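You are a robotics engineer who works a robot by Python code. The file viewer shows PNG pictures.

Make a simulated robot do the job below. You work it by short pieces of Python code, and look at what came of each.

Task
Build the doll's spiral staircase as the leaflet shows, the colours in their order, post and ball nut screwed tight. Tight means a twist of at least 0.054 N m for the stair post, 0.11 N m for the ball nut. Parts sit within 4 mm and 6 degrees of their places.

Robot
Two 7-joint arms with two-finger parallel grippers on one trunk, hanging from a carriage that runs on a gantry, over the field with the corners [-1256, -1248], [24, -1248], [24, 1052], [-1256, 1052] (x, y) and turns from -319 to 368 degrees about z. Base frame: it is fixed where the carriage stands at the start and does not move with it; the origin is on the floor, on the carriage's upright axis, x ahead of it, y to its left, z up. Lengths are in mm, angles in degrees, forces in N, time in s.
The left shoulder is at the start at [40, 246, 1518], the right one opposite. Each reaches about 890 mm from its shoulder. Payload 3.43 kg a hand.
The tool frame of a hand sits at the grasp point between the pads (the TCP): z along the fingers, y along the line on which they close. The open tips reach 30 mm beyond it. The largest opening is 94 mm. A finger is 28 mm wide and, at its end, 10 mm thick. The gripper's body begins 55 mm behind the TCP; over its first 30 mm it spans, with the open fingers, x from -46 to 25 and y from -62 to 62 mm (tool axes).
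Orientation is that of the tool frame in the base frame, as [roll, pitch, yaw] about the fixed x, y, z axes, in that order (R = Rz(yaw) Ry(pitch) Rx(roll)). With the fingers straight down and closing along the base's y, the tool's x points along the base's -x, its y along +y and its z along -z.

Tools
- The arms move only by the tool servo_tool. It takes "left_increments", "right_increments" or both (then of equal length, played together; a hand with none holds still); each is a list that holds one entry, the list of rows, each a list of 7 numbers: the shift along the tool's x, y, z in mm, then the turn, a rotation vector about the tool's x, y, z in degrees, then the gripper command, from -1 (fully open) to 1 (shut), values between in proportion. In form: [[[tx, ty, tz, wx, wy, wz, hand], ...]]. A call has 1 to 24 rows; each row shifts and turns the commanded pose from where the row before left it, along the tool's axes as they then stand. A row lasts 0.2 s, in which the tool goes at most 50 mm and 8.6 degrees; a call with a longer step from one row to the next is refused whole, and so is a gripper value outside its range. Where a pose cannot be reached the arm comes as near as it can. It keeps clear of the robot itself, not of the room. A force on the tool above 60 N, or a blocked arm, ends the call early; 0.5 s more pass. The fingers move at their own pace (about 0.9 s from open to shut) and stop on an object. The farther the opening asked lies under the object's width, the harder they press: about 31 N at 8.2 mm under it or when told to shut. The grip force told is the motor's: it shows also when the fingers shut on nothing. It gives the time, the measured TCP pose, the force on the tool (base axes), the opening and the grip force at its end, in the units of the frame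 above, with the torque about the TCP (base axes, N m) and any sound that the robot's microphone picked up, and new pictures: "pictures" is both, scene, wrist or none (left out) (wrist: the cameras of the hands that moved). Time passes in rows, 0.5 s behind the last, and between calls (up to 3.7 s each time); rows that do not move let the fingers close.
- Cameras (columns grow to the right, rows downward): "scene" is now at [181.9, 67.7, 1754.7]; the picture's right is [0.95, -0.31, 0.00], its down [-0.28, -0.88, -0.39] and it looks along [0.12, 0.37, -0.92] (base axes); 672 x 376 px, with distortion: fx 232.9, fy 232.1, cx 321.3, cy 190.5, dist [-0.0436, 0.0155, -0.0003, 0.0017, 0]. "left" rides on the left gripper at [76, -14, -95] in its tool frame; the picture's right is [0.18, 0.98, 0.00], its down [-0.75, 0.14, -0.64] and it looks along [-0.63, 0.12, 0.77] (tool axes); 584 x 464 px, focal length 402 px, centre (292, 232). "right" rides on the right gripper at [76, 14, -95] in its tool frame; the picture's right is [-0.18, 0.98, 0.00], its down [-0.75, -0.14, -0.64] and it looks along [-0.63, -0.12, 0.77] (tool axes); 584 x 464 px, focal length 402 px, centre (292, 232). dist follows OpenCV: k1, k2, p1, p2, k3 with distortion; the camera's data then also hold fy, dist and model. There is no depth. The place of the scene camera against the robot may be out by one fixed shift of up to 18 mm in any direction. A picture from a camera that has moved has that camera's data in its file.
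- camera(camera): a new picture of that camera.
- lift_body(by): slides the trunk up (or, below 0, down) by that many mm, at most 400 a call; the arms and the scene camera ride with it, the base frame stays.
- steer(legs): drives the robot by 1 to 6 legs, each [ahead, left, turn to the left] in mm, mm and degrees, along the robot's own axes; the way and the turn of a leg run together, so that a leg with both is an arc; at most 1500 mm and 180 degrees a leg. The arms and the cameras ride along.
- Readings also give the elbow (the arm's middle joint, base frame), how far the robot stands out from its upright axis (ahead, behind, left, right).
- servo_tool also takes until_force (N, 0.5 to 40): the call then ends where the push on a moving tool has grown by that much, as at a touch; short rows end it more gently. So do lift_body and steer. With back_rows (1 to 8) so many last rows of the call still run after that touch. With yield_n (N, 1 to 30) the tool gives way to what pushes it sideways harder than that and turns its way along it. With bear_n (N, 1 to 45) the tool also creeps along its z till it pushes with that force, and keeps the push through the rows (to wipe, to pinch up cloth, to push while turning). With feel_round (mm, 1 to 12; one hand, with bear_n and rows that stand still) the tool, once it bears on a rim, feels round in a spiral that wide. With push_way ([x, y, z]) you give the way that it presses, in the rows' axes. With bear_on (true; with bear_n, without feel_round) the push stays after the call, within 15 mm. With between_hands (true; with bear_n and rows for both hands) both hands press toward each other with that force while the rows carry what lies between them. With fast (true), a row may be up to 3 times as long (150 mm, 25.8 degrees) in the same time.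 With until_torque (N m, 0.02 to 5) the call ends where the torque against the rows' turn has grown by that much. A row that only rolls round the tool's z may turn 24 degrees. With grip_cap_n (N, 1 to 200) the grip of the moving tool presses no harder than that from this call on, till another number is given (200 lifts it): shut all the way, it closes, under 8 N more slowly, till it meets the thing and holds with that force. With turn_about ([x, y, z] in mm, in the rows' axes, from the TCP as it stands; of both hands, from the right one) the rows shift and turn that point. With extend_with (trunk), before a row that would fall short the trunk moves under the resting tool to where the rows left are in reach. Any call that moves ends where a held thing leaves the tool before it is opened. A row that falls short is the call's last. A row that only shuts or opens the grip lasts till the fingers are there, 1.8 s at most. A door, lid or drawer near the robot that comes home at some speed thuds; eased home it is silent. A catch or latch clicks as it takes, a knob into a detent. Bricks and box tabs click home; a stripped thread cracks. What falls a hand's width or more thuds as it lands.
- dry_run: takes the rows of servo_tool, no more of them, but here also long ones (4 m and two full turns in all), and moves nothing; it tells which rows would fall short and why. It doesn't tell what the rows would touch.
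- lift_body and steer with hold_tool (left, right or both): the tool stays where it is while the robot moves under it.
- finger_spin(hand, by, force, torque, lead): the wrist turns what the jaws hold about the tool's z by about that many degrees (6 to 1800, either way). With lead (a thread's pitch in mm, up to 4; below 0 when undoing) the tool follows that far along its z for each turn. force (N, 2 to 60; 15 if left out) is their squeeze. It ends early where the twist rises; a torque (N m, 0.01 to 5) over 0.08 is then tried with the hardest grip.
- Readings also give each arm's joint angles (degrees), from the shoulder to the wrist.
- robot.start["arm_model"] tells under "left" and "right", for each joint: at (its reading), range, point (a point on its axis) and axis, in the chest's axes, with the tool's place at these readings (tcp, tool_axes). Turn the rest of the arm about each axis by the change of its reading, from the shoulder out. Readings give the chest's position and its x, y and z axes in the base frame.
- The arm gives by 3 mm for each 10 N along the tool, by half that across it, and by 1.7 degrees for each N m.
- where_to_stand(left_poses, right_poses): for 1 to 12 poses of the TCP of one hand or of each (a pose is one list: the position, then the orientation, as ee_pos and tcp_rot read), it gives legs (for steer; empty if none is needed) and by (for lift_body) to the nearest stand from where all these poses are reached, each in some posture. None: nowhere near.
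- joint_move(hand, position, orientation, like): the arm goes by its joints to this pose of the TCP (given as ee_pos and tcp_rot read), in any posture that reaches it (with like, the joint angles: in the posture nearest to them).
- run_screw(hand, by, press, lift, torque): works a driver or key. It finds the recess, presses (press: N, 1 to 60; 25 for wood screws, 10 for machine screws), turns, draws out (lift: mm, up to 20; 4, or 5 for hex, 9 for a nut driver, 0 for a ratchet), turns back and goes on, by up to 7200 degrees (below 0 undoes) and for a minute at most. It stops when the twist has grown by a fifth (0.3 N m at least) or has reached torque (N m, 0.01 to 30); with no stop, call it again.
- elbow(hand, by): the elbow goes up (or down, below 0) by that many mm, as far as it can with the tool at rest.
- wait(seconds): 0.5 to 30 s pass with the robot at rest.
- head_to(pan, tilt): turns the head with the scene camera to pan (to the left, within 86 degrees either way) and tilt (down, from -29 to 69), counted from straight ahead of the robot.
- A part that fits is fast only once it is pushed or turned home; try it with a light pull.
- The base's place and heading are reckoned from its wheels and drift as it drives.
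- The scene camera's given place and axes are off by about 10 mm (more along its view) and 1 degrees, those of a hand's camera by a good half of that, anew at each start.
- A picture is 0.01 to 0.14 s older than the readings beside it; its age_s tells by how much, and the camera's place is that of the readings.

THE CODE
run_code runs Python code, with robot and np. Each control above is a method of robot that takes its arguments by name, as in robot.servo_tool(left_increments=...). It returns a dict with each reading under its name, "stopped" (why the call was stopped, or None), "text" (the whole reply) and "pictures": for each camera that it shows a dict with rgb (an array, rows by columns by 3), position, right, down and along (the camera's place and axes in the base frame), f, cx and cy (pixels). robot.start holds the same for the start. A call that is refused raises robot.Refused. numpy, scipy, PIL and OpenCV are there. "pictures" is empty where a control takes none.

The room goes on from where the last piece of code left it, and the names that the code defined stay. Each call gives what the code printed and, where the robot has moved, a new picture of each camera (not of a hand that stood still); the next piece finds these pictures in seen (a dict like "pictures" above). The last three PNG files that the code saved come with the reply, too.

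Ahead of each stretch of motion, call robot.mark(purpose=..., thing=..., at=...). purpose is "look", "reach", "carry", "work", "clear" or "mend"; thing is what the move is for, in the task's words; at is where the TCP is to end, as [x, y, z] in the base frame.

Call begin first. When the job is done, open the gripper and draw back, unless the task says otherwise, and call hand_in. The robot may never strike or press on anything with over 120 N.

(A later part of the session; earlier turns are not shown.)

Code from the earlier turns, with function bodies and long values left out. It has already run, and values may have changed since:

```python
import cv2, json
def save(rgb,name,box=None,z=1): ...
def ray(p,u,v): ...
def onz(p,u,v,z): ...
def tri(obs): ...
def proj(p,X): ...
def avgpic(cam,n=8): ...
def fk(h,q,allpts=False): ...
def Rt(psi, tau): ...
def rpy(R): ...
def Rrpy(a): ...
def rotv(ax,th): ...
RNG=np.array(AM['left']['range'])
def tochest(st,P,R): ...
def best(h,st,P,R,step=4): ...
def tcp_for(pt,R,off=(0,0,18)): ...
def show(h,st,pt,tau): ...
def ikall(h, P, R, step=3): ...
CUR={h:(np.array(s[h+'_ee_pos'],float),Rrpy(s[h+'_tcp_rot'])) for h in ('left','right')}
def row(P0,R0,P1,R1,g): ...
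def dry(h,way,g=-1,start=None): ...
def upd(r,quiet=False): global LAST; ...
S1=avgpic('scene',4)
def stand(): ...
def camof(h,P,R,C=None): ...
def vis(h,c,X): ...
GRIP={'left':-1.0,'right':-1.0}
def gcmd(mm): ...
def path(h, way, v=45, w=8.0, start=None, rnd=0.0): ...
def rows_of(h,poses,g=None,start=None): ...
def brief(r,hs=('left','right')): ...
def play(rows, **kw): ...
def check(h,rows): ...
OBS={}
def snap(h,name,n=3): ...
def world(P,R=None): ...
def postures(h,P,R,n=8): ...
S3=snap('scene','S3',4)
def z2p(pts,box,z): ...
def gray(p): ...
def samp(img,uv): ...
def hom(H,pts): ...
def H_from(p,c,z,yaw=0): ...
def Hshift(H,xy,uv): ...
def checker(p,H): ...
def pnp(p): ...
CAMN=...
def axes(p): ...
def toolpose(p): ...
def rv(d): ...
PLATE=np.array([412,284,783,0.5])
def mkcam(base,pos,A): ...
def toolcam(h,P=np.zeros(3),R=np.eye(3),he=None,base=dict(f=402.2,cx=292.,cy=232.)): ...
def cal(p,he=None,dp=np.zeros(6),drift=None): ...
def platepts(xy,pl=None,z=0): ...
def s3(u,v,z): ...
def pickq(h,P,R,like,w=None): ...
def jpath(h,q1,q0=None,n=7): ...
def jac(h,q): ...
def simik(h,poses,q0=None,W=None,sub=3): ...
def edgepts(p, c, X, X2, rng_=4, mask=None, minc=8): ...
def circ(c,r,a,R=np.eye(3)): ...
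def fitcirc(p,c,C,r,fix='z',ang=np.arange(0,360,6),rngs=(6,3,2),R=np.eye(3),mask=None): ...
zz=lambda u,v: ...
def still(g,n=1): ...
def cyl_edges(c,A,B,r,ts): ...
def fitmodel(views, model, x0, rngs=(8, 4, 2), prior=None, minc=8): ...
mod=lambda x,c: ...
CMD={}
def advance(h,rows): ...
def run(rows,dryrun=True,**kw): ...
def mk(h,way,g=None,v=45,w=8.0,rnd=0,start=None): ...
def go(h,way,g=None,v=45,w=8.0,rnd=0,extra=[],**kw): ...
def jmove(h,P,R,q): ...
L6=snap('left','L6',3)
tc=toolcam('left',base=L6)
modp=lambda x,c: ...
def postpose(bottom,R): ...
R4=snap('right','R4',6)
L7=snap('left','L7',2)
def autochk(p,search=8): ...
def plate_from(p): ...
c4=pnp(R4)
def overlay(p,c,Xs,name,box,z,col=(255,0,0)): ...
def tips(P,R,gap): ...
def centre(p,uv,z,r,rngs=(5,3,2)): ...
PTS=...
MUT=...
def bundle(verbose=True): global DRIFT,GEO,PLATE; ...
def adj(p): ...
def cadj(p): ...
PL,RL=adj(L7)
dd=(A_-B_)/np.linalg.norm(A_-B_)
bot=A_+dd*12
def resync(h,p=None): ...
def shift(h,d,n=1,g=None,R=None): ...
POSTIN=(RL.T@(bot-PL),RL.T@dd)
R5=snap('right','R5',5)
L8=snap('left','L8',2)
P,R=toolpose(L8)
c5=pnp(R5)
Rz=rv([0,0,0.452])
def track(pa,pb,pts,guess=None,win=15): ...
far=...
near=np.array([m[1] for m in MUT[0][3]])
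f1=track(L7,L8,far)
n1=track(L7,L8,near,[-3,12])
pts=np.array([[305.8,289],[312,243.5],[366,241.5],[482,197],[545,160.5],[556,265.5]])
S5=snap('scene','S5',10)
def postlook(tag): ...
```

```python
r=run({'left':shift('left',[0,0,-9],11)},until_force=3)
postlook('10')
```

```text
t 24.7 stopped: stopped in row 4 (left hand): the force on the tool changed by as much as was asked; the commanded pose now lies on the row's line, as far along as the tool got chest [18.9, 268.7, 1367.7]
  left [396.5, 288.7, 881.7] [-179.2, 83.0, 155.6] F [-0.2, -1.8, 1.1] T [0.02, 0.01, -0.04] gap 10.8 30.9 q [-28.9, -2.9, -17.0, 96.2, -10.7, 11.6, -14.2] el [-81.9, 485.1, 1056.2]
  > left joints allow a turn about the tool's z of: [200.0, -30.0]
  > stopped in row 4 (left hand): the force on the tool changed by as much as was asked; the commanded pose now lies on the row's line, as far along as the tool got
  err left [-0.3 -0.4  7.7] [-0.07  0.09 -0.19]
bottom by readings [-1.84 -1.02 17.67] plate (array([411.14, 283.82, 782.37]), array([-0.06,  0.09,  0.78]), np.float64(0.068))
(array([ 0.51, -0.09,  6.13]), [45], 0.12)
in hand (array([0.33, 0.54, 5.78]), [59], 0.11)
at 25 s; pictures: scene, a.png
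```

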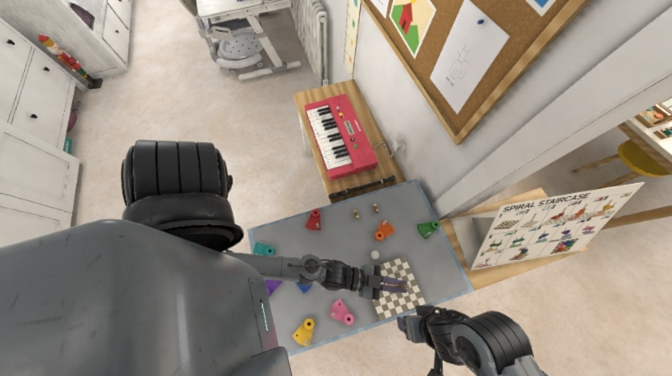

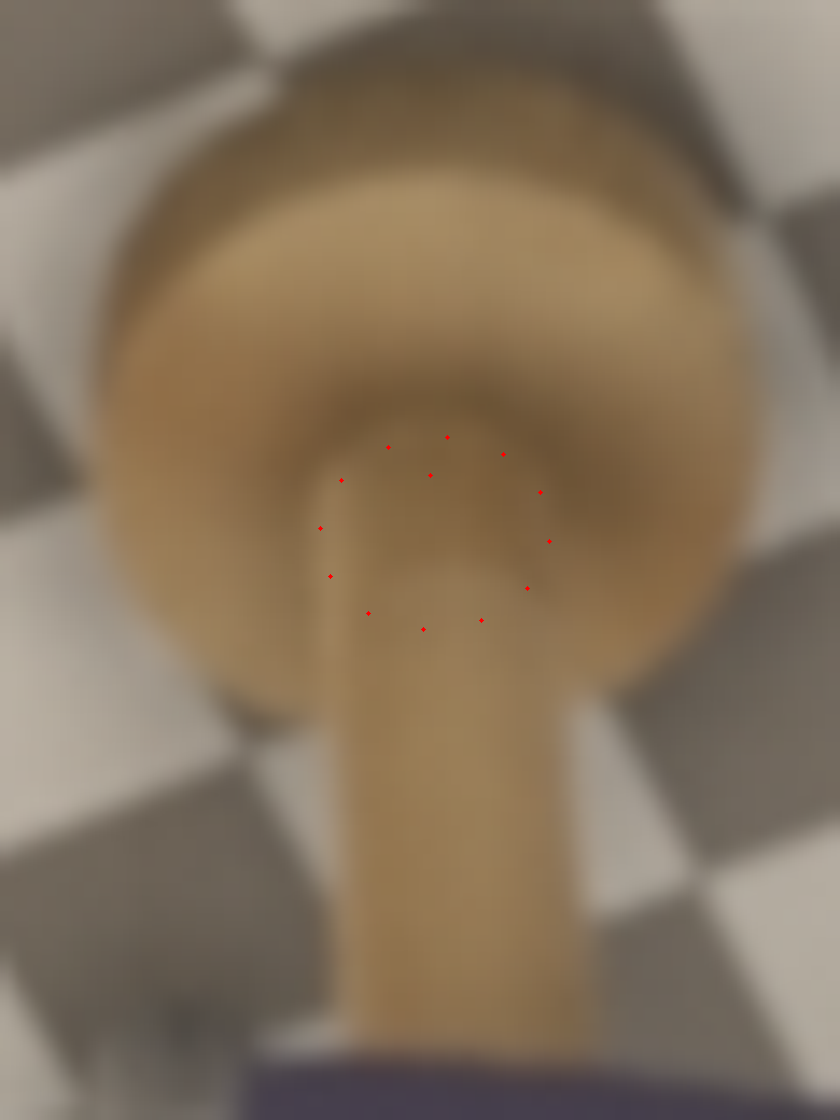

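```python
CMD['left']=(np.array([396.8,289.1,881.6]),CMD['left'][1])
robot.mark(purpose='reach',thing='stair post',at=[412,283,945])
go('right',[(np.array([411.6,283.0,945.]),Rt(262,0))],gcmd(30),v=24)
R11=snap('right','R11',5);L11=snap('left','L11',2);print(autochk(R11),plate_from(R11))
def plate_in_tool(p):
    cc=pnp(p);t=toolcam(p['hand']);A=axes(t)@axes(cc).T
    return t['position']-A@cc['position'],A
o,A=plate_in_tool(R11);print('axis in tool',o+A@[0,0,145],A[:,2])
overlay(R11,toolcam('right'),np.vstack([[[0,0,z] for z in (-8,7,30,100)],circ([0,0,7],6,np.arange(0,360,30))]),'a.png',(180,40,400,300),5)
```

```text
t 25.9 stopped: None chest [18.9, 268.7, 1367.7]
  right [411.7, 283.6, 945.8] [179.7, 0.0, -98.0] F [-0.1, -0.2, -0.3] T [0.01, -0.01, 0.0] gap 30.1 0.0 q [81.3, 6.6, -108.0, 93.3, -71.3, -9.5, 94.9] el [394.9, 15.9, 1306.7]
  > right joints allow a turn about the tool's z of: [80.0, -290.0]
  err right [0.1 0.6 0.8] [0.04 0.3  0.  ]
(11, np.float64(0.0528359860680467)) (array([411.54, 283.42, 783.45]), array([-0.1 ,  0.02,  0.79]), np.float64(0.055))
axis in tool [-0.29 -0.03 17.78] [-0.  0. -1.]
at 26 s; pictures: scene, right, a.png
```

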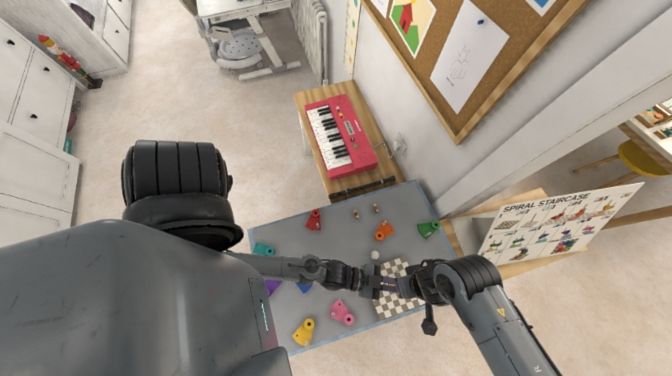

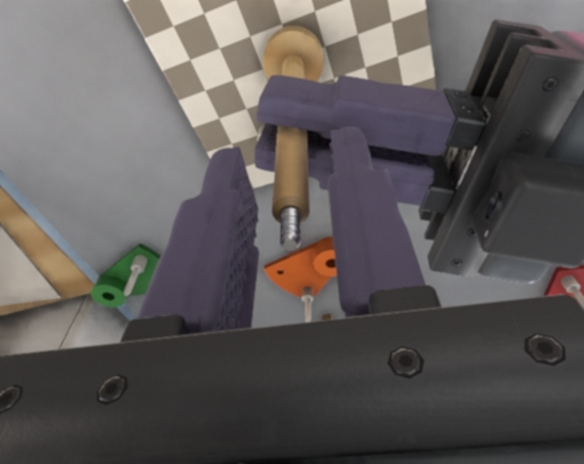

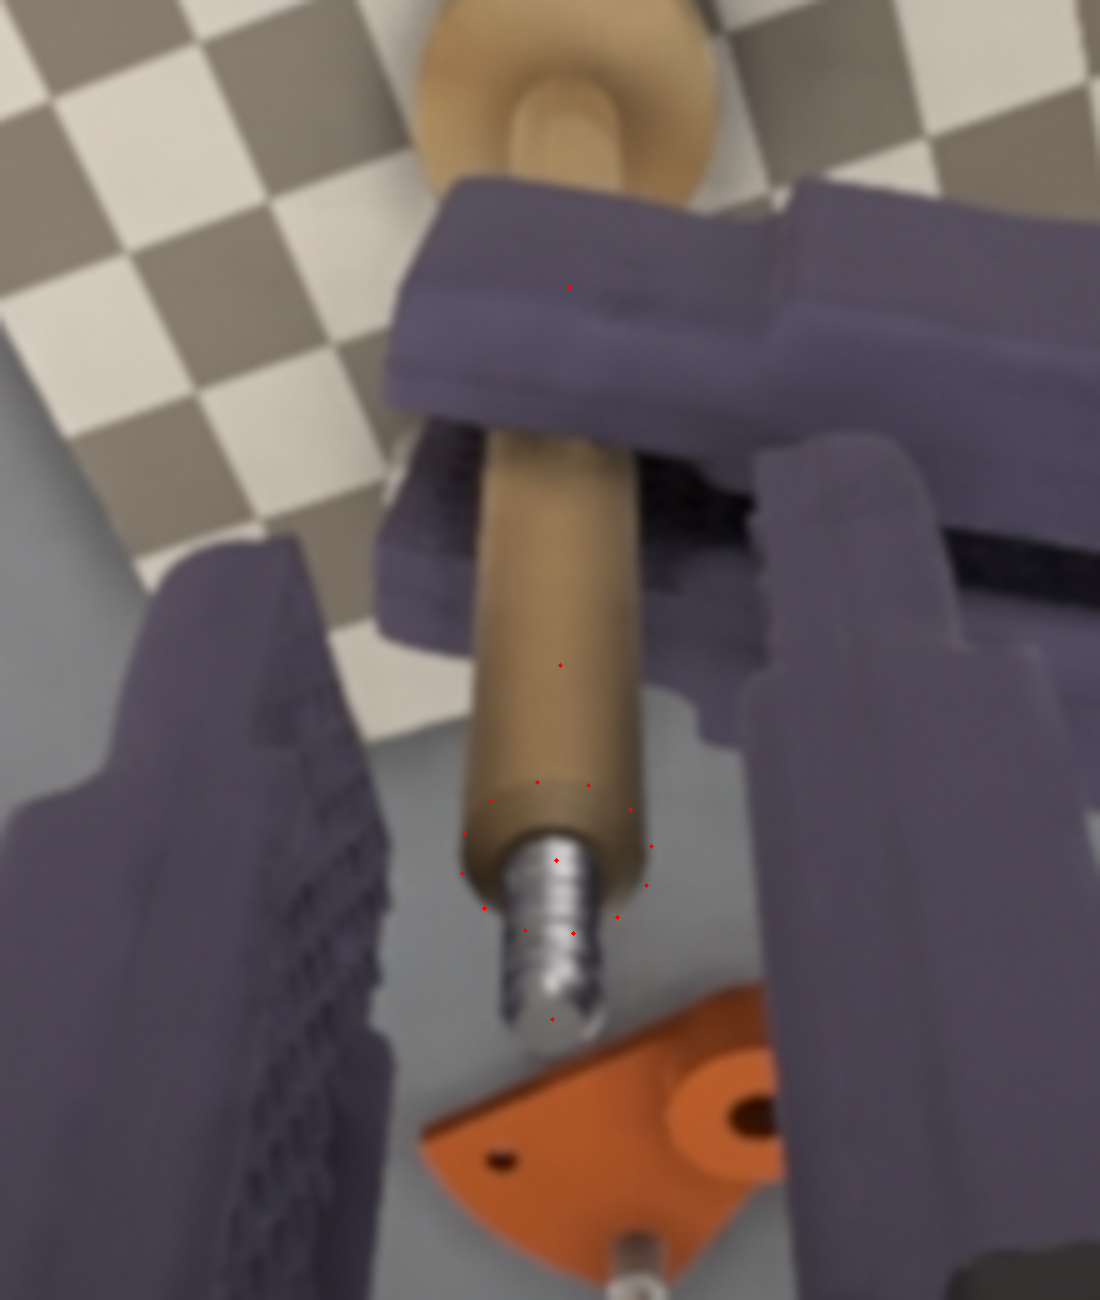

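```python
save(R11['rgb'],'b.png',(270,195,310,255),20)
run({'right':still(1,1)},grip_cap_n=15)
assert 9<LAST['right_finger_gap']<13
Rh=Rt(155,-36);cp=platepts([[-60,35,0.]])[0];Ph=cp-Rh@[13.5,0,29.5]
robot.mark(purpose='reach',thing='base plate',at=Ph.tolist())
P,R=CMD['left']
rows=still(gcmd(36),1)+mk('left',[(P-R[:,2]*32,Rt(155,-78)),(Ph+[0,0,22],Rt(155,-42)),(Ph+[0,0,4],Rh)],gcmd(36),v=25,rnd=0.5)
run({'left':rows})
L12=snap('left','L12',3);R12=snap('right','R12',3)
```

```text
t 27.5 stopped: None chest [19.0, 268.9, 1367.7]
  right [411.7, 283.4, 945.7] [179.8, 0.0, -98.0] F [-0.1, -0.4, 0.0] T [0.01, -0.02, -0.02] gap 10.9 14.4 q [81.3, 6.7, -108.1, 93.4, -71.3, -9.5, 94.9] el [394.9, 15.9, 1306.7]
  > left_mean force: [-0.51, -0.69, 0.41]
  > right_mean force: [0.15, 0.13, 0.05]
  > right joints allow a turn about the tool's z of: [80.0, -290.0]
  err right [0.1 0.4 0.7] [0.03 0.2  0.  ]
t 30.2 stopped: None chest [18.8, 268.9, 1367.7]
  left [346.1, 321.1, 818.1] [-179.8, 36.0, 155.0] F [-1.1, 0.6, 0.4] T [-0.04, -0.02, 0.01] gap 35.6 0.0 q [-31.3, -7.0, -19.3, 108.0, 7.7, -44.3, -24.2] el [-89.5, 460.3, 1066.4]
  > left joints allow a turn about the tool's z of: [290.0, 0.0]
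  err left [-0.09  1.13 -0.52] [-0.15  0.07 -0.12]
at 30 s; pictures: scene, right, left, b.png
```

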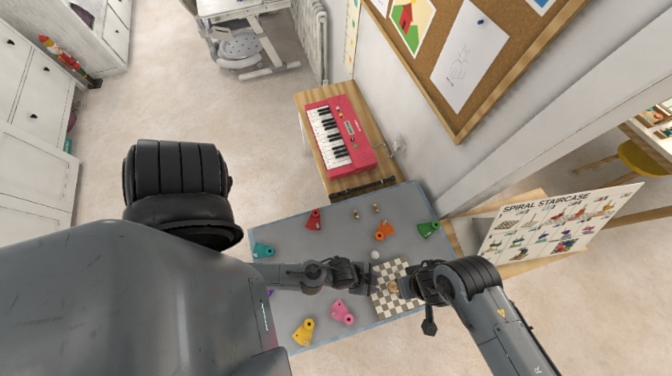

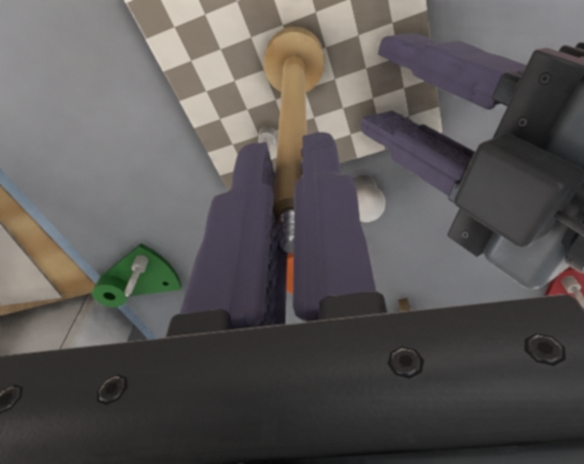

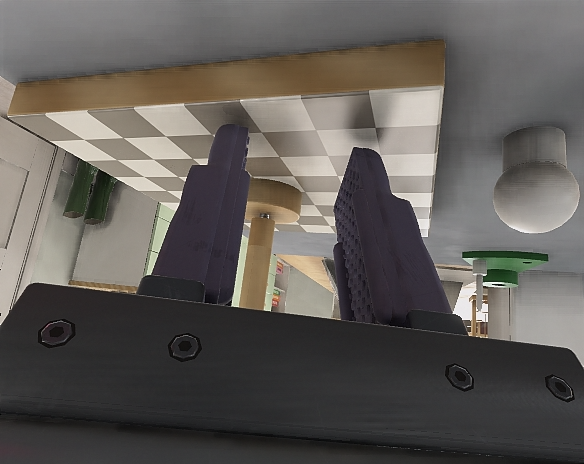

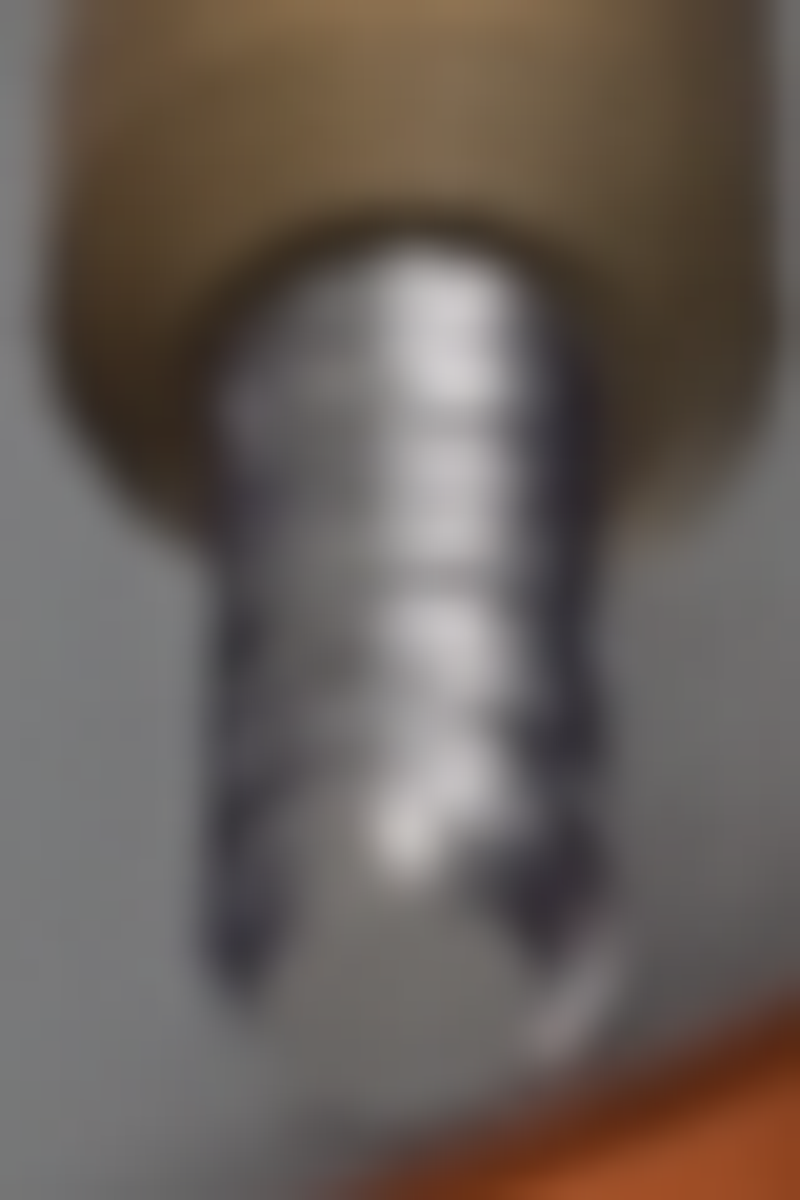

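```python
robot.mark(purpose='work',thing='base plate',at=Ph.tolist())
pw=(CMD['left'][1].T@[0,0,-1.]).tolist()
r=run({'left':shift('left',[0,0,-2])+still(GRIP['left'],4)},bear_n=15,push_way=pw,bear_on=True)
L13=snap('left','L13',3)
robot.mark(purpose='work',thing='stair post',at=[411.6,283,941])
r=upd(robot.finger_spin(hand='right',by=360,force=15,torque=0.085,lead=1.5),True);brief(r)
L14=snap('left','L14',3);R14=snap('right','R14',3)
def side(ps,box,z,name):
    save(np.hstack([p['rgb'][box[1]:box[3],box[0]:box[2]] for p in ps]),name,None,z)
side([L13,L14],(235,170,305,250),10,'a.png')
```

```text
t 31.4 stopped: None chest [18.9, 269.0, 1367.7]
  left [346.8, 319.7, 817.3] [-180.0, 36.3, 155.0] F [-3.5, 0.8, 15.6] T [0.09, 0.0, 0.02] gap 35.2 0.0 q [-31.2, -6.9, -19.4, 107.7, 7.7, -43.8, -24.1] el [-89.5, 460.3, 1066.4]
  > left_mean force: [-4.87, 1.11, 17.18]
  > left_still pressing with: 15
  > right_mean force: [0.52, -0.72, 1.07]
  > left joints allow a turn about the tool's z of: [290.0, 0.0]
  err left [ 0.61 -0.27  0.68] [-0.13 -0.27 -0.  ]
t 47.8 stopped: None chest [19.1, 269.0, 1367.9]
  left [347.6, 320.2, 817.9] [-179.9, 36.4, 155.0] F [-2.5, 0.0, 15.3] T [0.04, -0.07, 0.02] gap 35.2 0.0 q [-31.2, -6.9, -19.3, 107.6, 7.4, -43.5, -23.9] el [-89.5, 460.3, 1066.4]
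  right [412.3, 283.2, 946.2] [-179.8, -0.2, -98.6] F [0.2, -0.6, -0.7] T [-0.02, 0.0, 0.0] gap 19.2 0.1 q [69.8, 8.8, -93.4, 90.7, -83.8, -20.2, 90.5] el [378.7, 2.7, 1250.0]
  > left_mean force: [-2.02, 0.56, 15.59]
  > left_still pressing with: 15
  > right_mean force: [0.17, 0.56, 0.04]
  > fingers rolled: 360.0
  > strokes: 3
at 48 s; pictures: scene, right, a.png
```

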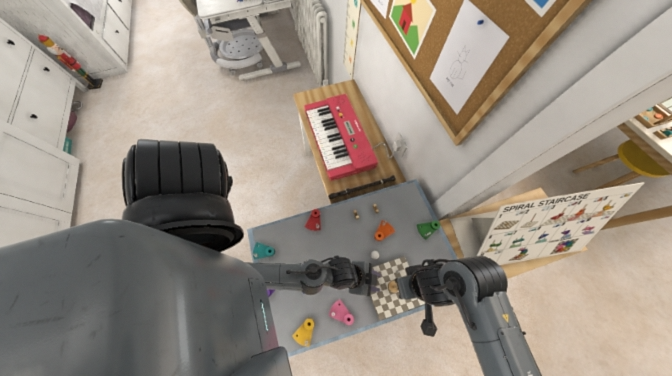

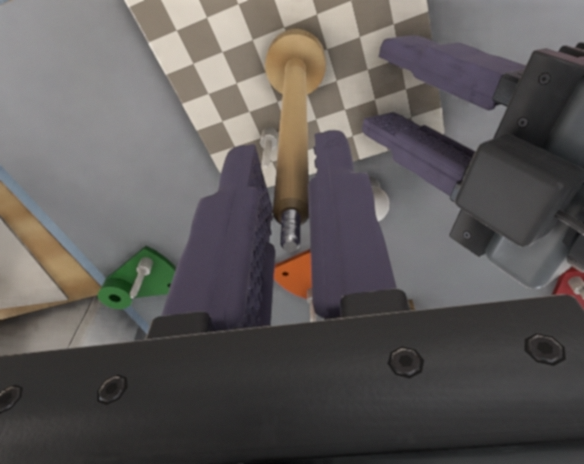

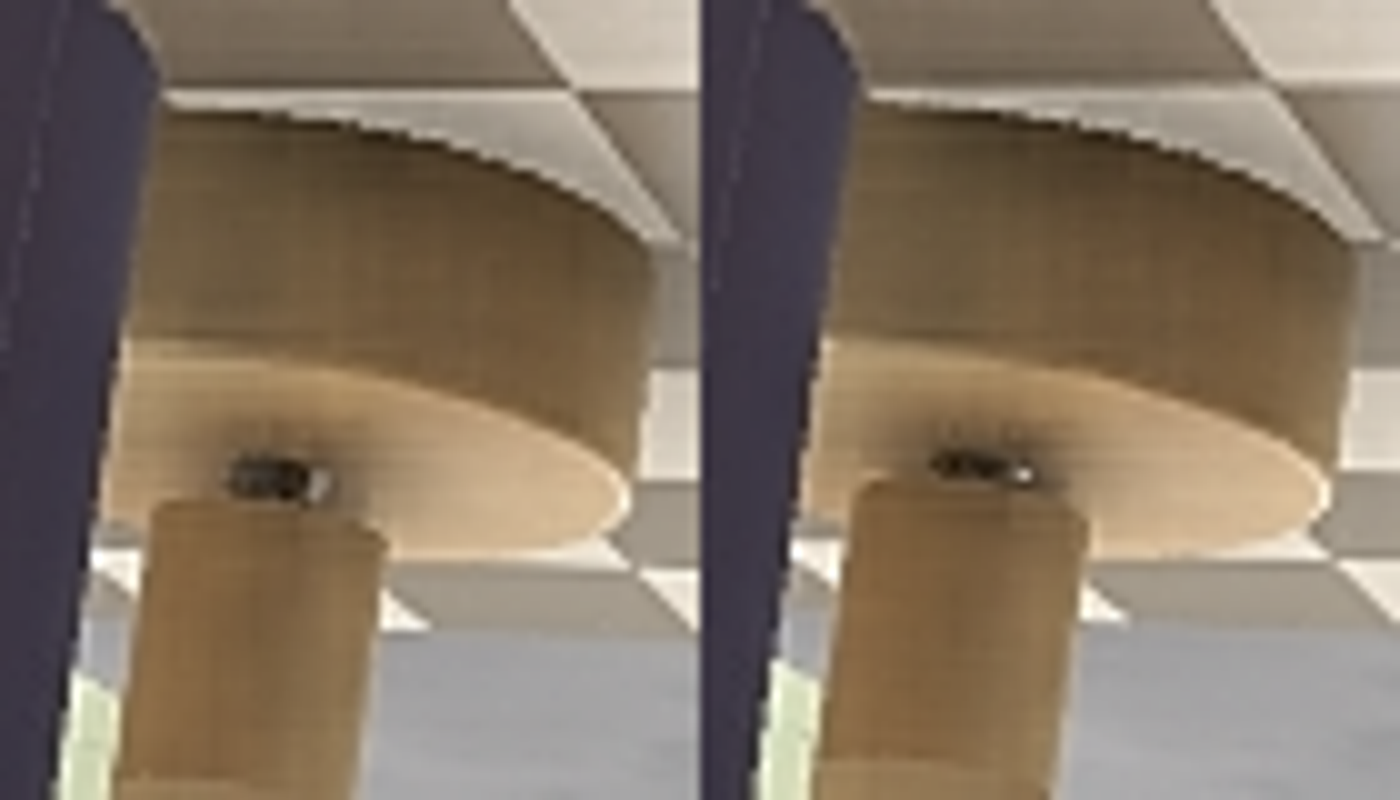

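```python
r=upd(robot.finger_spin(hand='right',by=1200,force=15,torque=0.09,lead=1.0),True);brief(r)
L15=snap('left','L15',3);R15=snap('right','R15',3)
side([L14,L15],(235,170,305,250),10,'a.png')
```

```text
t 102.9 stopped: the twist at the wrist rose to the torque asked for chest [19.4, 269.0, 1367.8]
  left [348.9, 319.7, 817.3] [-179.9, 36.7, 154.9] F [-0.6, -0.6, 14.9] T [0.04, -0.08, 0.03] gap 35.2 0.1 q [-31.1, -6.9, -19.2, 107.5, 7.2, -43.3, -23.9] el [-89.0, 460.6, 1069.0]
  right [412.5, 283.1, 946.4] [-179.9, -0.4, -30.0] F [0.6, -0.7, 1.0] T [0.0, -0.01, -0.01] gap 18.5 0.0 q [77.8, 7.4, -103.7, 92.4, -75.4, -13.0, 25.3] el [392.9, 12.5, 1289.3]
  > left_mean force: [-0.47, 0.54, 14.8]
  > left_still pressing with: 15
  > right_mean force: [-0.77, -0.08, -0.47]
  > fingers rolled: 1066.0
  > strokes: 9
  > stopped: the twist at the wrist rose to the torque asked for
at 103 s; pictures: scene, right, a.png
```

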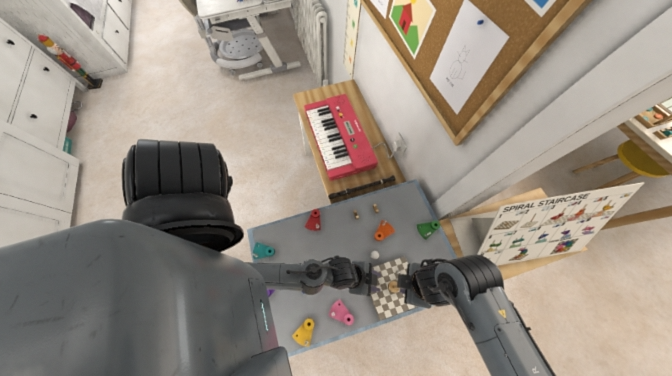

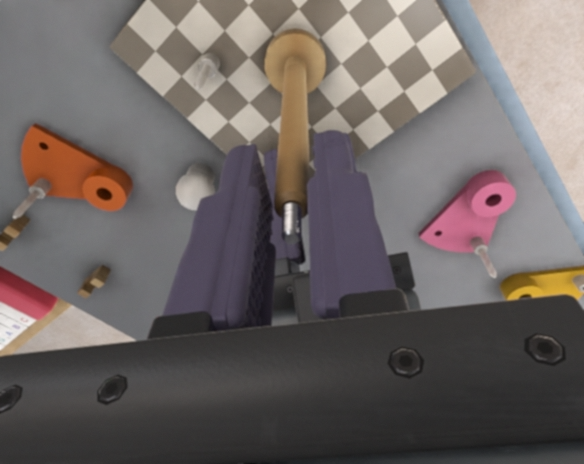

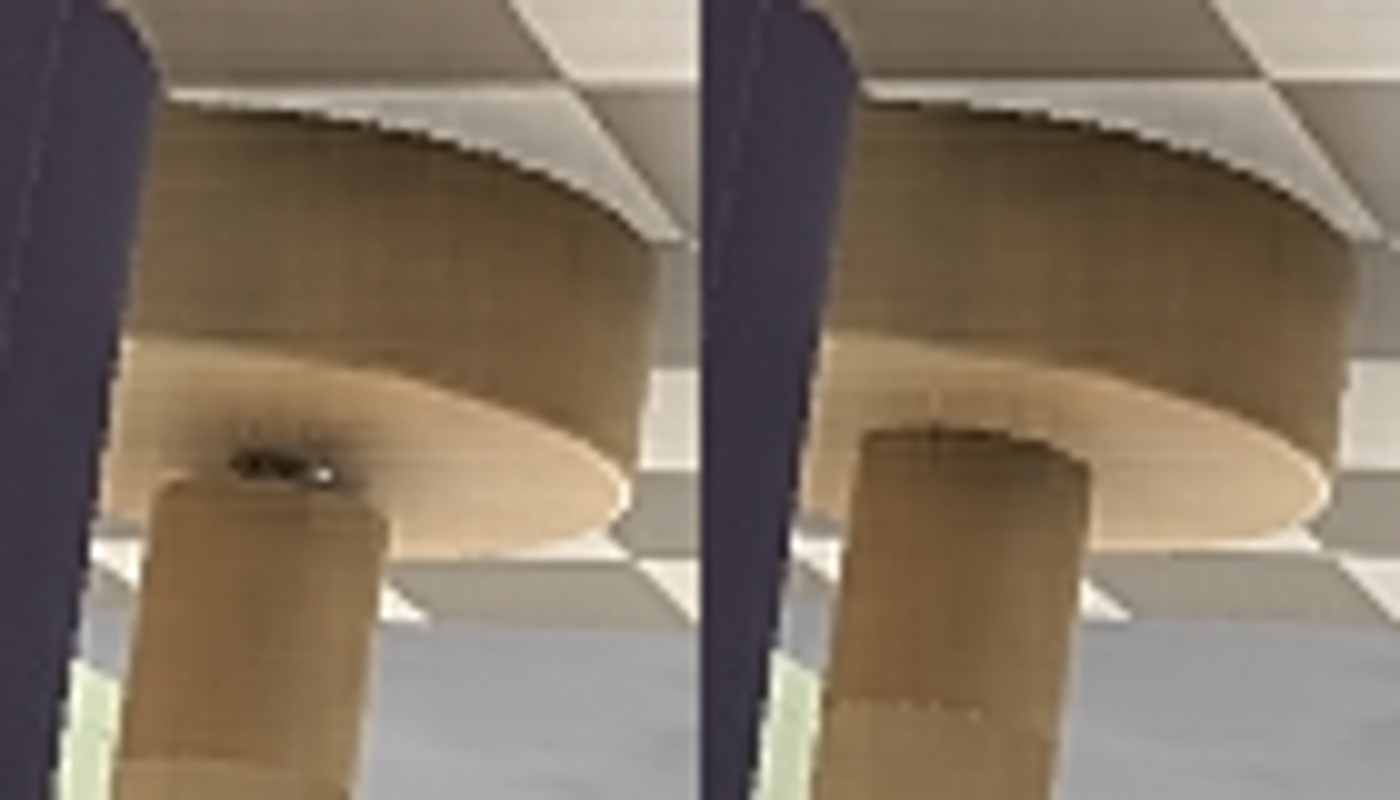

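```python
print(autochk(R15),plate_from(R15),autochk(R12),plate_from(R12),autochk(L12))
for n in ('R5','R9','R10','R12','S4'): OBS[n]['use']=False
OBS['R11']['pe']=1;OBS['L12']['pe']=1;OBS['R15']['pe']=2
PTS['ohub']['obs']['R15']=centre(R15,(105,192.5),785.5,16)
PTS['ohole']['obs']['R15']=centre(R15,(43.5,146),773.5,3,(3,2))
PTS['ohole']['obs']['R11']=centre(R11,(279.7,271.5),773.5,3,(3,2))
bundle()
z6=lambda u,v:z2p([u,v],(40,0),6);c6=cadj(L6)
hub=PTS['ohub']['x'];ho=PTS['ohole']['x'];a0=np.arctan2(*(ho-hub)[[1,0]]);Ro=rv([0,0,np.degrees(a0)]);print(np.degrees(a0),Ro.T@(ho-hub))
for nm,uv in dict(cornerA=(502,981),cornerB=(1080,810),edgeA=(312,590),edgeB=(640,360),edgeB2=(570,283),arc=(700,990),arc2=(930,922)).items():
    v=Ro.T@(onz(c6,*z6(*uv),hub[2]-12)-hub);print(nm,v,np.hypot(*v[:2]),np.degrees(np.arctan2(v[1],v[0])))
for dz in (16,17,18): print(dz,Ro.T@(onz(c6,*z6(1088,772),hub[2]-dz)-hub))
for nm,uv,dzs in (('collar',(877,858),(-1,0)),('tip',(800,1098),(28,30,32))):
    for dz in dzs:
        v=Ro.T@(onz(c6,*z6(*uv),hub[2]+dz)-hub);print(nm,v,np.hypot(*v[:2]),np.degrees(np.arctan2(v[1],v[0])))
print(fitcirc(L6,c6,hub,6),fitcirc(L6,c6,hub,16),fitcirc(L6,c6,ho,3.1))
save(L12['rgb'][::-1,::-1],'a.png',(0,130,140,350),6)
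```

```text
(19, np.float64(0.11232320623558167)) (array([412.61, 282.87, 783.67]), array([ 0.09, -0.08,  0.61]), np.float64(0.114)) (14, np.float64(0.08690703007078429)) (array([411.3 , 283.82, 783.11]), array([-0.19,  0.11,  0.87]), np.float64(0.09)) (1, np.float64(3.208590069500673))
cost 167.02283259986206 571
L [ 0.38 -1.58 -0.79  0.1  -0.58 -0.39] [0.36 0.29 0.56 0.09 0.15 0.13]
R [-2.06  1.7   2.07  0.69  0.21  0.21] [0.31 0.21 0.54 0.04 0.06 0.1 ]
plate [[412.23 282.89 782.94   0.74]
 [411.67 283.41 783.81   0.75]
 [413.41 283.06 783.87   0.57]] [0.32 0.43 0.7  0.12] geo [ 24.39  21.23 -63.07  24.37  38.74 -63.08  13.66 -13.31  29.26]
{'ohub': array([434.96, 457.59, 785.81]), 'ohole': array([486.13, 464.89, 773.96]), 'crad1': array([383.29, 548.89, 788.25]), 'stud': array([506.8 , 561.11, 786.73])}
  prior [ 0.1 -0.5 -0.3  0.3 -1.5 -1.  -0.7  0.6  0.7  1.7  0.5  0.5 -0.2 -0.9 -1.3  0.4 -1.4  0.1  0.1  0.3 -0.1 -0.6  0.1 -0.2 -0.6 -0.1 -0.2  0.2  0.2 -0.7  0.7]
  scrleft [ 0.  -0.6  0.  -0.2  0.3  0.2 -0.   0.5]
  tipleft [ 1.3  0.2  1.4 -1.   1.  -0.  -0.  -0. ]
  scrright [-0.   0.7  0.2 -0.3 -0.1  0.3 -0.2 -0.4]
  tipright [ 1.7  0.1  1.2  0.  -0.9 -0.2 -0.8 -0.3]
  held0 [-1.4 -0.3]
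  dpS3 [ 0.2  0.1  0.1  0.1 -0.3 -0.1]
  dpS0 [-0.2 -0.  -0.  -0.1  0.4  0.1]
  dpR0 [ 0.2  0.1  0.2  0.1 -0.1 -0.2]
  dpR1 [-0.6 -0.5 -1.5 -0.4  0.6 -0.2]
  dpR2 [-0.3  2.   0.7  0.9 -0.  -0.2]
  dpR4 [ 1.3 -1.   0.1 -0.1 -0.6  0.6]
  dpR11 [ 0.2  0.3  0.3  0.3 -0.1 -0. ]
  dpR15 [ 1.1  0.5  0.  -0.1 -0.1 -0.4]
  dpL3 [ 0.3 -1.2  0.6 -0.4 -0.1 -0.2]
  dpL6 [-2.3 -0.6 -0.9  0.1  0.4 -0.4]
  dpL4 [ 1.2  1.7 -0.1  0.1 -0.1  0.5]
  dpL7 [-1.2 -1.2  0.5 -0.2 -0.1 -0.3]
  ptohub [ 0.1  0.2 -0.3 -0.6  0.4  0.2 -0.5 -0.5 -1.  -0.3]
  ptohole [-0.6 -0.1  0.4  0.3  0.3  0.  -0.   0.3 -0.5 -0.3  0.5  0.1 -0.   0.3]
  ptcrad1 [ 0.2  0.1 -0.2 -0. ]
  ptstud [-0. -0.  0.  0.]
  mutL7 [ 0.2 -0.2 -1.1  1.5  0.6 -0.2]
  mutR4 [ 0.3  1.9  0.  -0.2]
8.124179743059042 [ 51.69   0.   -11.85]
cornerA [ 63.75 -10.19 -12.  ] 64.55984896129623 -9.079109870295262
cornerB [ 42.26  48.63 -12.  ] 64.42734013031608 49.00390853362509
edgeA [ 22.27 -13.54 -12.  ] 26.064853386548688 -31.29341451896208
edgeB [  1.81  19.52 -12.  ] 19.608248271746927 84.68948582166757
edgeB2 [ -4.02  15.74 -12.  ] 16.24204473482821 104.33859689736147
arc [ 64.2    8.97 -12.  ] 64.8196812128379 7.9562919044211755
arc2 [ 55.25  32.87 -12.  ] 64.28532917555583 30.75288192312227
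16 [ 40.97  48.92 -16.  ]
17 [ 41.66  48.68 -17.  ]
18 [ 42.34  48.45 -18.  ]
collar [39.96 33.02 -1.  ] 51.835561150440746 39.567542562896
collar [39.22 33.36  0.  ] 51.49050784568706 40.38814314587257
tip [41.68 32.57 28.  ] 52.90177002856634 38.00501029487968
tip [39.88 33.41 30.  ] 52.02405098016363 39.9589680646384
tip [38.07 34.25 32.  ] 51.20886898893743 41.97754754020301
(array([435.08, 457.59, 785.81,   6.05]), 60, 0.04) (array([435.04, 457.6 , 785.81,  15.88]), 59, 0.07) (array([486.13, 464.85, 773.96,   3.26]), 60, 0.04)
at 103 s; pictures: a.png
```

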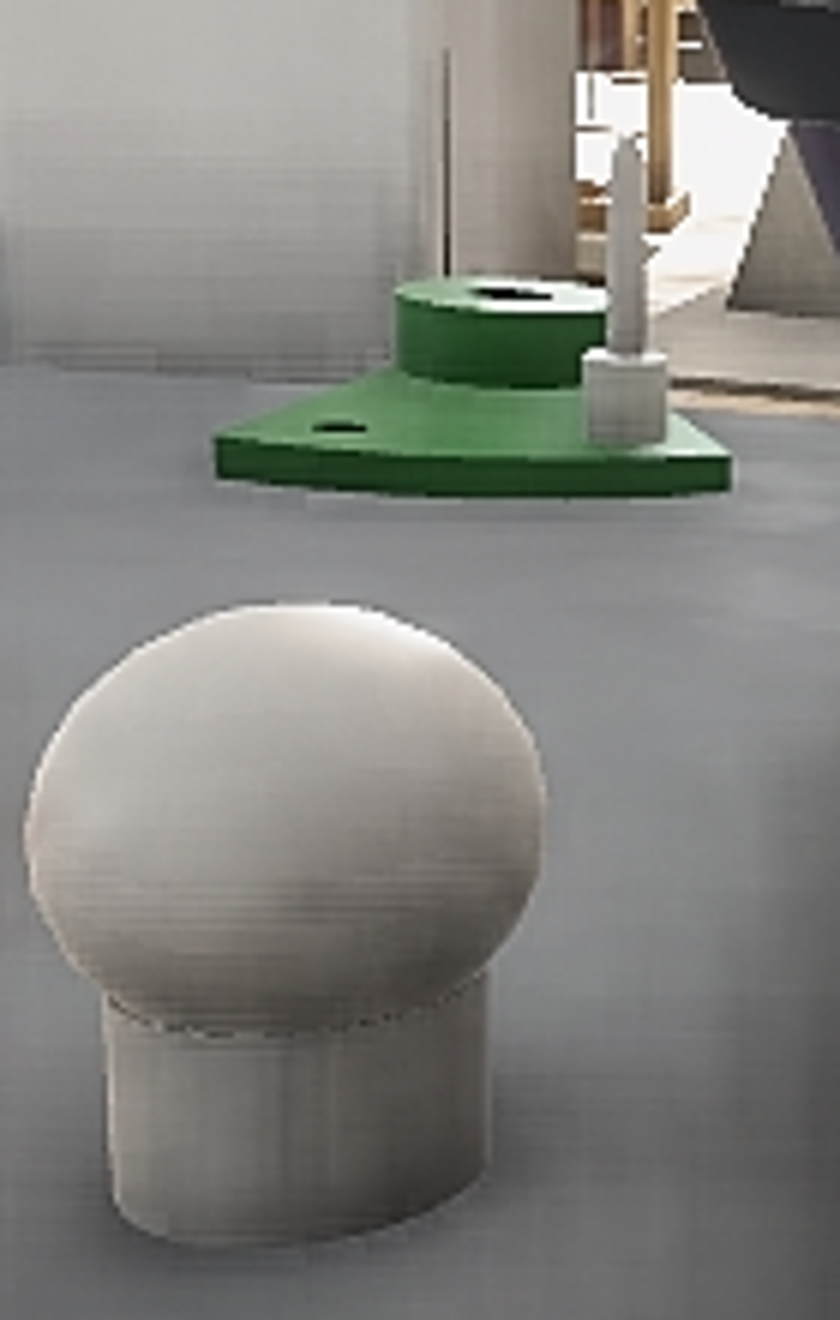

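```python
cs=cadj(S3);ZH=785.8;ZT=ZH-17
def s3(u,v,z): return onz(cs,*z2p([u,v],(240,175),5),z)
ST={}
for n,a,b1,b2 in (('red',(379,189),(324,261),(405,276)),('orange',(698,303),(775,279),(716,224)),('yellow',(346,746),(261,803),(346,857)),('green',(980,247),(886,248),(932,321)),('teal',(149,380),(82,336),(68,420)),('blue',(276,505),(321,594),(372,514)),('pink',(543,722),(501,620),(442,699))):
    A=s3(*a,ZH);d=(s3(*b1,ZH-12)+s3(*b2,ZH-12))/2-A;ST[n]=np.r_[A,(np.degrees(np.arctan2(d[1],d[0]))-20)%360]
c_=cal(S1);f1=lambda u,v,z:onz(c_,*z2p([u,v],(245,185),5),z)
A=f1(148,538,ZH);d=(f1(219,486,ZH-12)+f1(157,455,ZH-12))/2-A;ST['purple']=np.r_[A,(np.degrees(np.arctan2(d[1],d[0]))-20)%360];print(f1(275,462,ZH),f1(166,357,ZH))
ORDER=['red','orange','yellow','green','teal','blue','purple','pink']
def hubtool(tau): t=np.radians(tau);return np.array([-13.5+10*np.sin(t),0,29.3-10*np.cos(t)]) if tau>=25 else np.array([-13.5*tau/25+10*np.sin(t),0,29.3-10*np.cos(t)+13.5*(1-tau/25)*np.tan(t)])
def pose_hub(H,psi,tau): R=Rt(psi,tau);return np.array(H,float)-R@hubtool(tau),R
def feas(h,P,R,step=6):
    q,E=ikall(h,*tochest(stand(),P,R),step=step)
    if len(q)==0: return q,np.zeros(0)
    sg=1 if h=='left' else -1
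    m=np.minimum(q-RNG[:,0],RNG[:,1]-q);m[:,3]=np.minimum(q[:,3]-15,144-q[:,3]);m=m.min(1)
    m=np.where(np.abs(q[:,6])<65,np.minimum(m,q[:,5]+104),m)
    m[(E[:,1]*sg<205)&(E[:,0]<190)]=-1;m[E[:,2]>40]=-1;m[E[:,1]*sg<170]=-1
    return q[m>2],m[m>2]
WJ=np.array([1,1,.8,1,.7,.7,.5])
def chain(h,poses):
    Q=[feas(h,*p) for p in poses]
    if min(len(q[0]) for q in Q)==0: return None
    cost=300/(Q[0][1]+1);back=[]
    for (qa,_),(qb,mb) in zip(Q[:-1],Q[1:]):
        D=np.linalg.norm((qa[:,None]-qb[None])*WJ,axis=2)+cost[:,None];back.append(D.argmin(0));cost=D.min(0)+300/(mb+1)
    k=cost.argmin();c=cost[k];idx=[k]
    for b in back[::-1]: idx.append(b[idx[-1]])
    idx=idx[::-1];return c,[Q[i][0][j] for i,j in enumerate(idx)],min(Q[i][1][j] for i,j in enumerate(idx))
def options(h,n,tau,top=4):
    k=ORDER.index(n);H=ST[n][:3];rot=(PLATE[3]+50+40*k-ST[n][3]+180)%360-180;out=[]
    for psi in range(0,360,10):
        c=chain(h,[pose_hub(H,psi,tau),pose_hub(H+[0,0,50],psi,tau),pose_hub(PLATE[:3]+[0,0,195],psi+rot,tau),pose_hub(PLATE[:3]+[0,0,29+17*k],psi+rot,tau)])
        if c: out.append((c[0],psi,c))
    out.sort(key=lambda a:a[0]);print(h,n,'tau',tau,ST[n],'rot',round(rot))
    for c,psi,cc in out[:top]: print('   cost %.0f psi %d -> %d delta %d m %.0f'%(c,psi,(psi+rot)%360,(psi-ST[n][3]-20+180)%360-180,cc[2]),np.round(cc[1][0]).astype(int),np.round(cc[1][2]).astype(int),np.round(cc[1][3]).astype(int))
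for n in ORDER: options('left',n,38,6)
for n in ORDER[4:]: options('left',n,20,4)
for n in ('yellow','pink','purple','blue'): options('right',n,38,4)
```

```text
elta -10 m 7 [  26   56 -130  117   40  -23 -159] [  79   38 -105  109  -40    5 -123] [  74   33 -113  100  -30    6 -129]
   cost 198 psi 290 -> 250 delta -20 m 7 [  35   56 -137  118   33  -21 -159] [  85   34 -112  105  -38   15 -129] [  78   29 -117   95  -32   14 -135]
   cost 203 psi 310 -> 270 delta 0 m 7 [  17   55 -124  116   49  -25 -159] [  73   41  -98  113  -41   -4 -117] [  60   38  -95  103  -38   -6 -129]
   cost 215 psi 280 -> 240 delta -30 m 7 [  28   62 -121  118   15  -17 -165] [  81   31 -104   99  -49   20 -141] [  75   27 -111   90  -42   19 -147]
   cost 215 psi 270 -> 230 delta -40 m 7 [  39   59 -129  118    8  -15 -165] [  87   25 -113   95  -46   28 -147] [  79   21 -117   85  -42   27 -153]
   cost 215 psi 320 -> 280 delta 9 m 7 [   9   52 -119  115   57  -27 -159] [  65   42  -91  117  -43  -14 -111] [  56   40  -92  107  -35  -15 -123]
left purple tau 38 [ -3.23 388.56 785.8   25.76] rot -95
   cost 277 psi 20 -> 284 delta -25 m 5 [ -58   13  -56   98   68   -2 -159] [  37   37  -56  116  -63  -26 -117] [  32   37  -60  109  -53  -26 -129]
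   cost 332 psi 280 -> 184 delta -125 m 7 [-40  56 -57 117   4 -15 165] [  90    0 -120   68  -75   47  159] [  85   -5 -129   61  -67   49  159]
   cost 397 psi 290 -> 194 delta -115 m 3 [-49  51 -51 116   9 -12 165] [  82    7 -105   70  -81   35  165] [  81    3 -118   64  -70   41  165]
   cost 414 psi 300 -> 204 delta -105 m 7 [-57  46 -44 115  13  -9 165] [ 100    7 -135   86  -34   49 -159] [  91    5 -135   77  -37   47 -165]
   cost 449 psi 310 -> 214 delta -95 m 5 [117 142 142 114  15  -6 165] [  97   14 -129   90  -36   42 -153] [  88   12 -129   81  -38   40 -159]
   cost 746 psi 320 -> 224 delta -85 m 5 [   1   39 -132  106   78  -25 -165] [  93   21 -123   94  -39   35 -147] [  85   18 -123   86  -39   33 -153]
left pink tau 38 [237.98 235.04 785.8  103.94] rot -133
   cost 203 psi 0 -> 226 delta -123 m 14 [  43    4 -133   99   21  -92  -69] [  92   22 -120   94  -41   33 -147] [  89   19 -127   89  -34   33 -147]
   cost 203 psi 10 -> 236 delta -113 m 11 [  39    3 -129   95   26  -97  -69] [  86   28 -112   98  -44   24 -141] [  79   27 -110   92  -45   22 -147]
   cost 217 psi 350 -> 216 delta -133 m 12 [  48    5 -131  102  -12  -87  -45] [  96   16 -126   90  -39   41 -153] [  92   12 -132   85  -33   40 -153]
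   cost 224 psi 20 -> 246 delta -103 m 6 [  36    1 -126   92   31 -102  -69] [  80   34 -104  103  -46   15 -135] [  73   32 -103   97  -46   13 -141]
   cost 240 psi 340 -> 206 delta -143 m 9 [  55    0 -138  104  -23  -81  -33] [  99    9 -133   86  -36   48 -159] [  95    6 -137   81  -31   47 -159]
   cost 287 psi 320 -> 186 delta -163 m 6 [-39   2 -36 107  12 -35 153] [  88    1 -116   68  -78   44  159] [  85   -2 -123   63  -71   46  159]
left teal tau 20 [ 42.14 521.32 785.8  139.54] rot 71
   cost 234 psi 250 -> 321 delta 90 m 7 [-41  67 -36 123 -25 -31 159] [   3    3  -40  119   23 -100  159] [ -6  -2 -34 108  26 -84 147]
   cost 235 psi 200 -> 271 delta 40 m 11 [  43   60 -124  123  -35  -36  153] [  86   27 -108  111  -53   -7  -99] [  73   25 -109  100  -47  -13 -111]
   cost 237 psi 210 -> 281 delta 50 m 11 [  28   67 -108  123  -35  -35  153] [  89   26 -111  113  -50  -11  -87] [  76   24 -113  102  -43  -16  -99]
   cost 241 psi 190 -> 261 delta 30 m 12 [  36   60 -113  122  -45  -39  147] [  83   27 -103  108  -58   -4 -111] [  70   25 -104   97  -52  -10 -123]
left blue tau 20 [107.97 412.99 785.8  290.43] rot -40
   cost 175 psi 280 -> 240 delta -30 m 11 [  38   53 -127  124    6  -45 -153] [  90   22 -112  104  -54    8 -129] [  83   19 -117   95  -47    5 -135]
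   cost 179 psi 0 -> 320 delta 49 m 11 [  46   21 -136  120  -51  -85    3] [  90   20 -113  117  -57  -26  -39] [  79   20 -115  108  -49  -32  -51]
   cost 180 psi 10 -> 330 delta 59 m 10 [  41   28 -131  120  -37  -88   -9] [  87   19 -109  116  -64  -29  -27] [  76   18 -112  107  -55  -36  -39]
   cost 180 psi 270 -> 230 delta -40 m 11 [  45   51 -132  124   -1  -43 -153] [  87   21 -107  100  -60   10 -141] [  80   18 -112   92  -54    7 -147]
left purple tau 20 [ -3.23 388.56 785.8   25.76] rot -95
   cost 260 psi 240 -> 144 delta -165 m 12 [-18  52 -71 123 -17 -52 153] [  99   -5 -124   85  -69   27  141] [  93   -9 -131   79  -62   26  141]
   cost 262 psi 250 -> 154 delta -155 m 10 [-10  55 -84 123  -4 -50 159] [  94   -1 -118   84  -74   24  147] [  90   -5 -126   79  -65   24  147]
   cost 270 psi 260 -> 164 delta -145 m 12 [-15  55 -83 123   6 -48 159] [  98    0 -122   87  -66   28  159] [  87   -1 -120   78  -69   21  153]
   cost 283 psi 230 -> 134 delta -175 m 6 [-24  49 -60 122 -30 -55 147] [  94   -4 -118   83  -78   21  129] [  90   -9 -127   78  -70   21  129]
left pink tau 20 [237.98 235.04 785.8  103.94] rot -133
   cost 181 psi 0 -> 226 delta -123 m 23 [ 21  18 -96 102   9 -84 -93] [  93   18 -115  101  -53   15 -141] [  93   14 -124   97  -44   15 -141]
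   cost 181 psi 10 -> 236 delta -113 m 20 [ 21  16 -95 101   5 -88 -81] [  86   23 -105  102  -60    7 -135] [  87   19 -117   98  -49    8 -135]
   cost 183 psi 20 -> 246 delta -103 m 16 [ 20  14 -94  99   8 -92 -75] [  89   23 -110  105  -54    5 -123] [  81   23 -108  100  -54    0 -129]
   cost 186 psi 350 -> 216 delta -133 m 19 [ 21  20 -95 104   4 -81 -99] [  91   17 -111   97  -60   16 -153] [  90   13 -120   93  -51   16 -153]
right yellow tau 38 [113.55 258.18 785.8  204.02] rot -73
   cost 137 psi 140 -> 66 delta -84 m 13 [  57   22 -128  107  -29   -8 -159] [  74   37 -104  120  -33  -27  -93] [  61   32 -111  103  -16  -24 -111]
   cost 143 psi 130 -> 56 delta -94 m 13 [  50   29 -122  109  -28  -14 -159] [ 65  37 -95 122 -40 -38 -87] [  51   34 -101  105  -16  -34 -111]
   cost 145 psi 90 -> 16 delta -134 m 18 [  39   37 -129  115   10  -32 -153] [  28   26  -78  122   27  -85 -141] [  25   25  -85  104   22  -67 -129]
   cost 146 psi 150 -> 76 delta -74 m 12 [  63   14 -135  105  -29   -2 -159] [  82   36 -112  117  -29  -16  -99] [  63   32 -111  100  -19  -15 -117]
right pink tau 38 [237.98 235.04 785.8  103.94] rot -133
   cost 182 psi 130 -> 356 delta 6 m 15 [  67   25 -132   99  -23    6 -153] [  40   21  -87  118   16 -100 -105] [ 39  21 -91 113  13 -94 -99]
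   cost 185 psi 140 -> 6 delta 16 m 13 [  68   21 -131   96  -28   11 -159] [  36   24  -84  121   17  -93 -117] [  36   25  -88  115   15  -86 -111]
   cost 192 psi 120 -> 346 delta -3 m 9 [  59   32 -122  102  -26   -1 -153] [  39   18  -85  115    9 -106  -93] [  38   18  -88  110    6 -100  -87]
   cost 212 psi 150 -> 16 delta 26 m 7 [  70   16 -132   93  -33   15 -165] [  27   26  -78  122   27  -85 -141] [  25   26  -80  117   28  -78 -141]
right purple tau 38 [ -3.23 388.56 785.8   25.76] rot -95
   cost 126 psi 100 -> 4 delta 54 m 19 [  28   13 -128  104    7  -44 -153] [  38   24  -87  120   21  -94 -117] [  37   24  -92  112   20  -86 -111]
   cost 127 psi 110 -> 14 delta 64 m 19 [  30   13 -123  104   -7  -40 -153] [  29   26  -79  122   24  -87 -135] [  29   26  -84  114   22  -78 -129]
   cost 140 psi 150 -> 54 delta 104 m 19 [  44   -3 -124   94  -38  -16 -153] [ 61  37 -90 122 -42 -40 -87] [ 58  36 -98 115 -27 -39 -99]
   cost 141 psi 120 -> 24 delta 74 m 19 [  32   11 -120  103  -19  -35 -153] [  13   23  -59  124    8  -80 -147] [  15   26  -67  116   10  -70 -141]
right blue tau 38 [107.97 412.99 785.8  290.43] rot -40
   cost 109 psi 120 -> 80 delta 169 m 25 [  40    9 -112   96  -30  -23 -147] [  60   39  -84  115  -48  -18 -111] [  53   37  -88  105  -38  -18 -123]
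   cost 109 psi 130 -> 90 delta 179 m 25 [  46    4 -117   93  -33  -15 -147] [  67   38  -91  112  -46   -8 -117] [  57   35  -90  102  -41   -9 -129]
   cost 112 psi 110 -> 70 delta 159 m 25 [  41   10 -117   99  -20  -29 -141] [ 68  39 -96 119 -39 -25 -99] [  61   36 -101  109  -27  -24 -111]
   cost 114 psi 140 -> 100 delta -170 m 19 [  47    1 -115   89  -41   -9 -153] [  74   35  -98  108  -44    2 -123] [  71   31 -108   98  -34    3 -129]
at 103 s; pictures: none, as the robot has not moved
```

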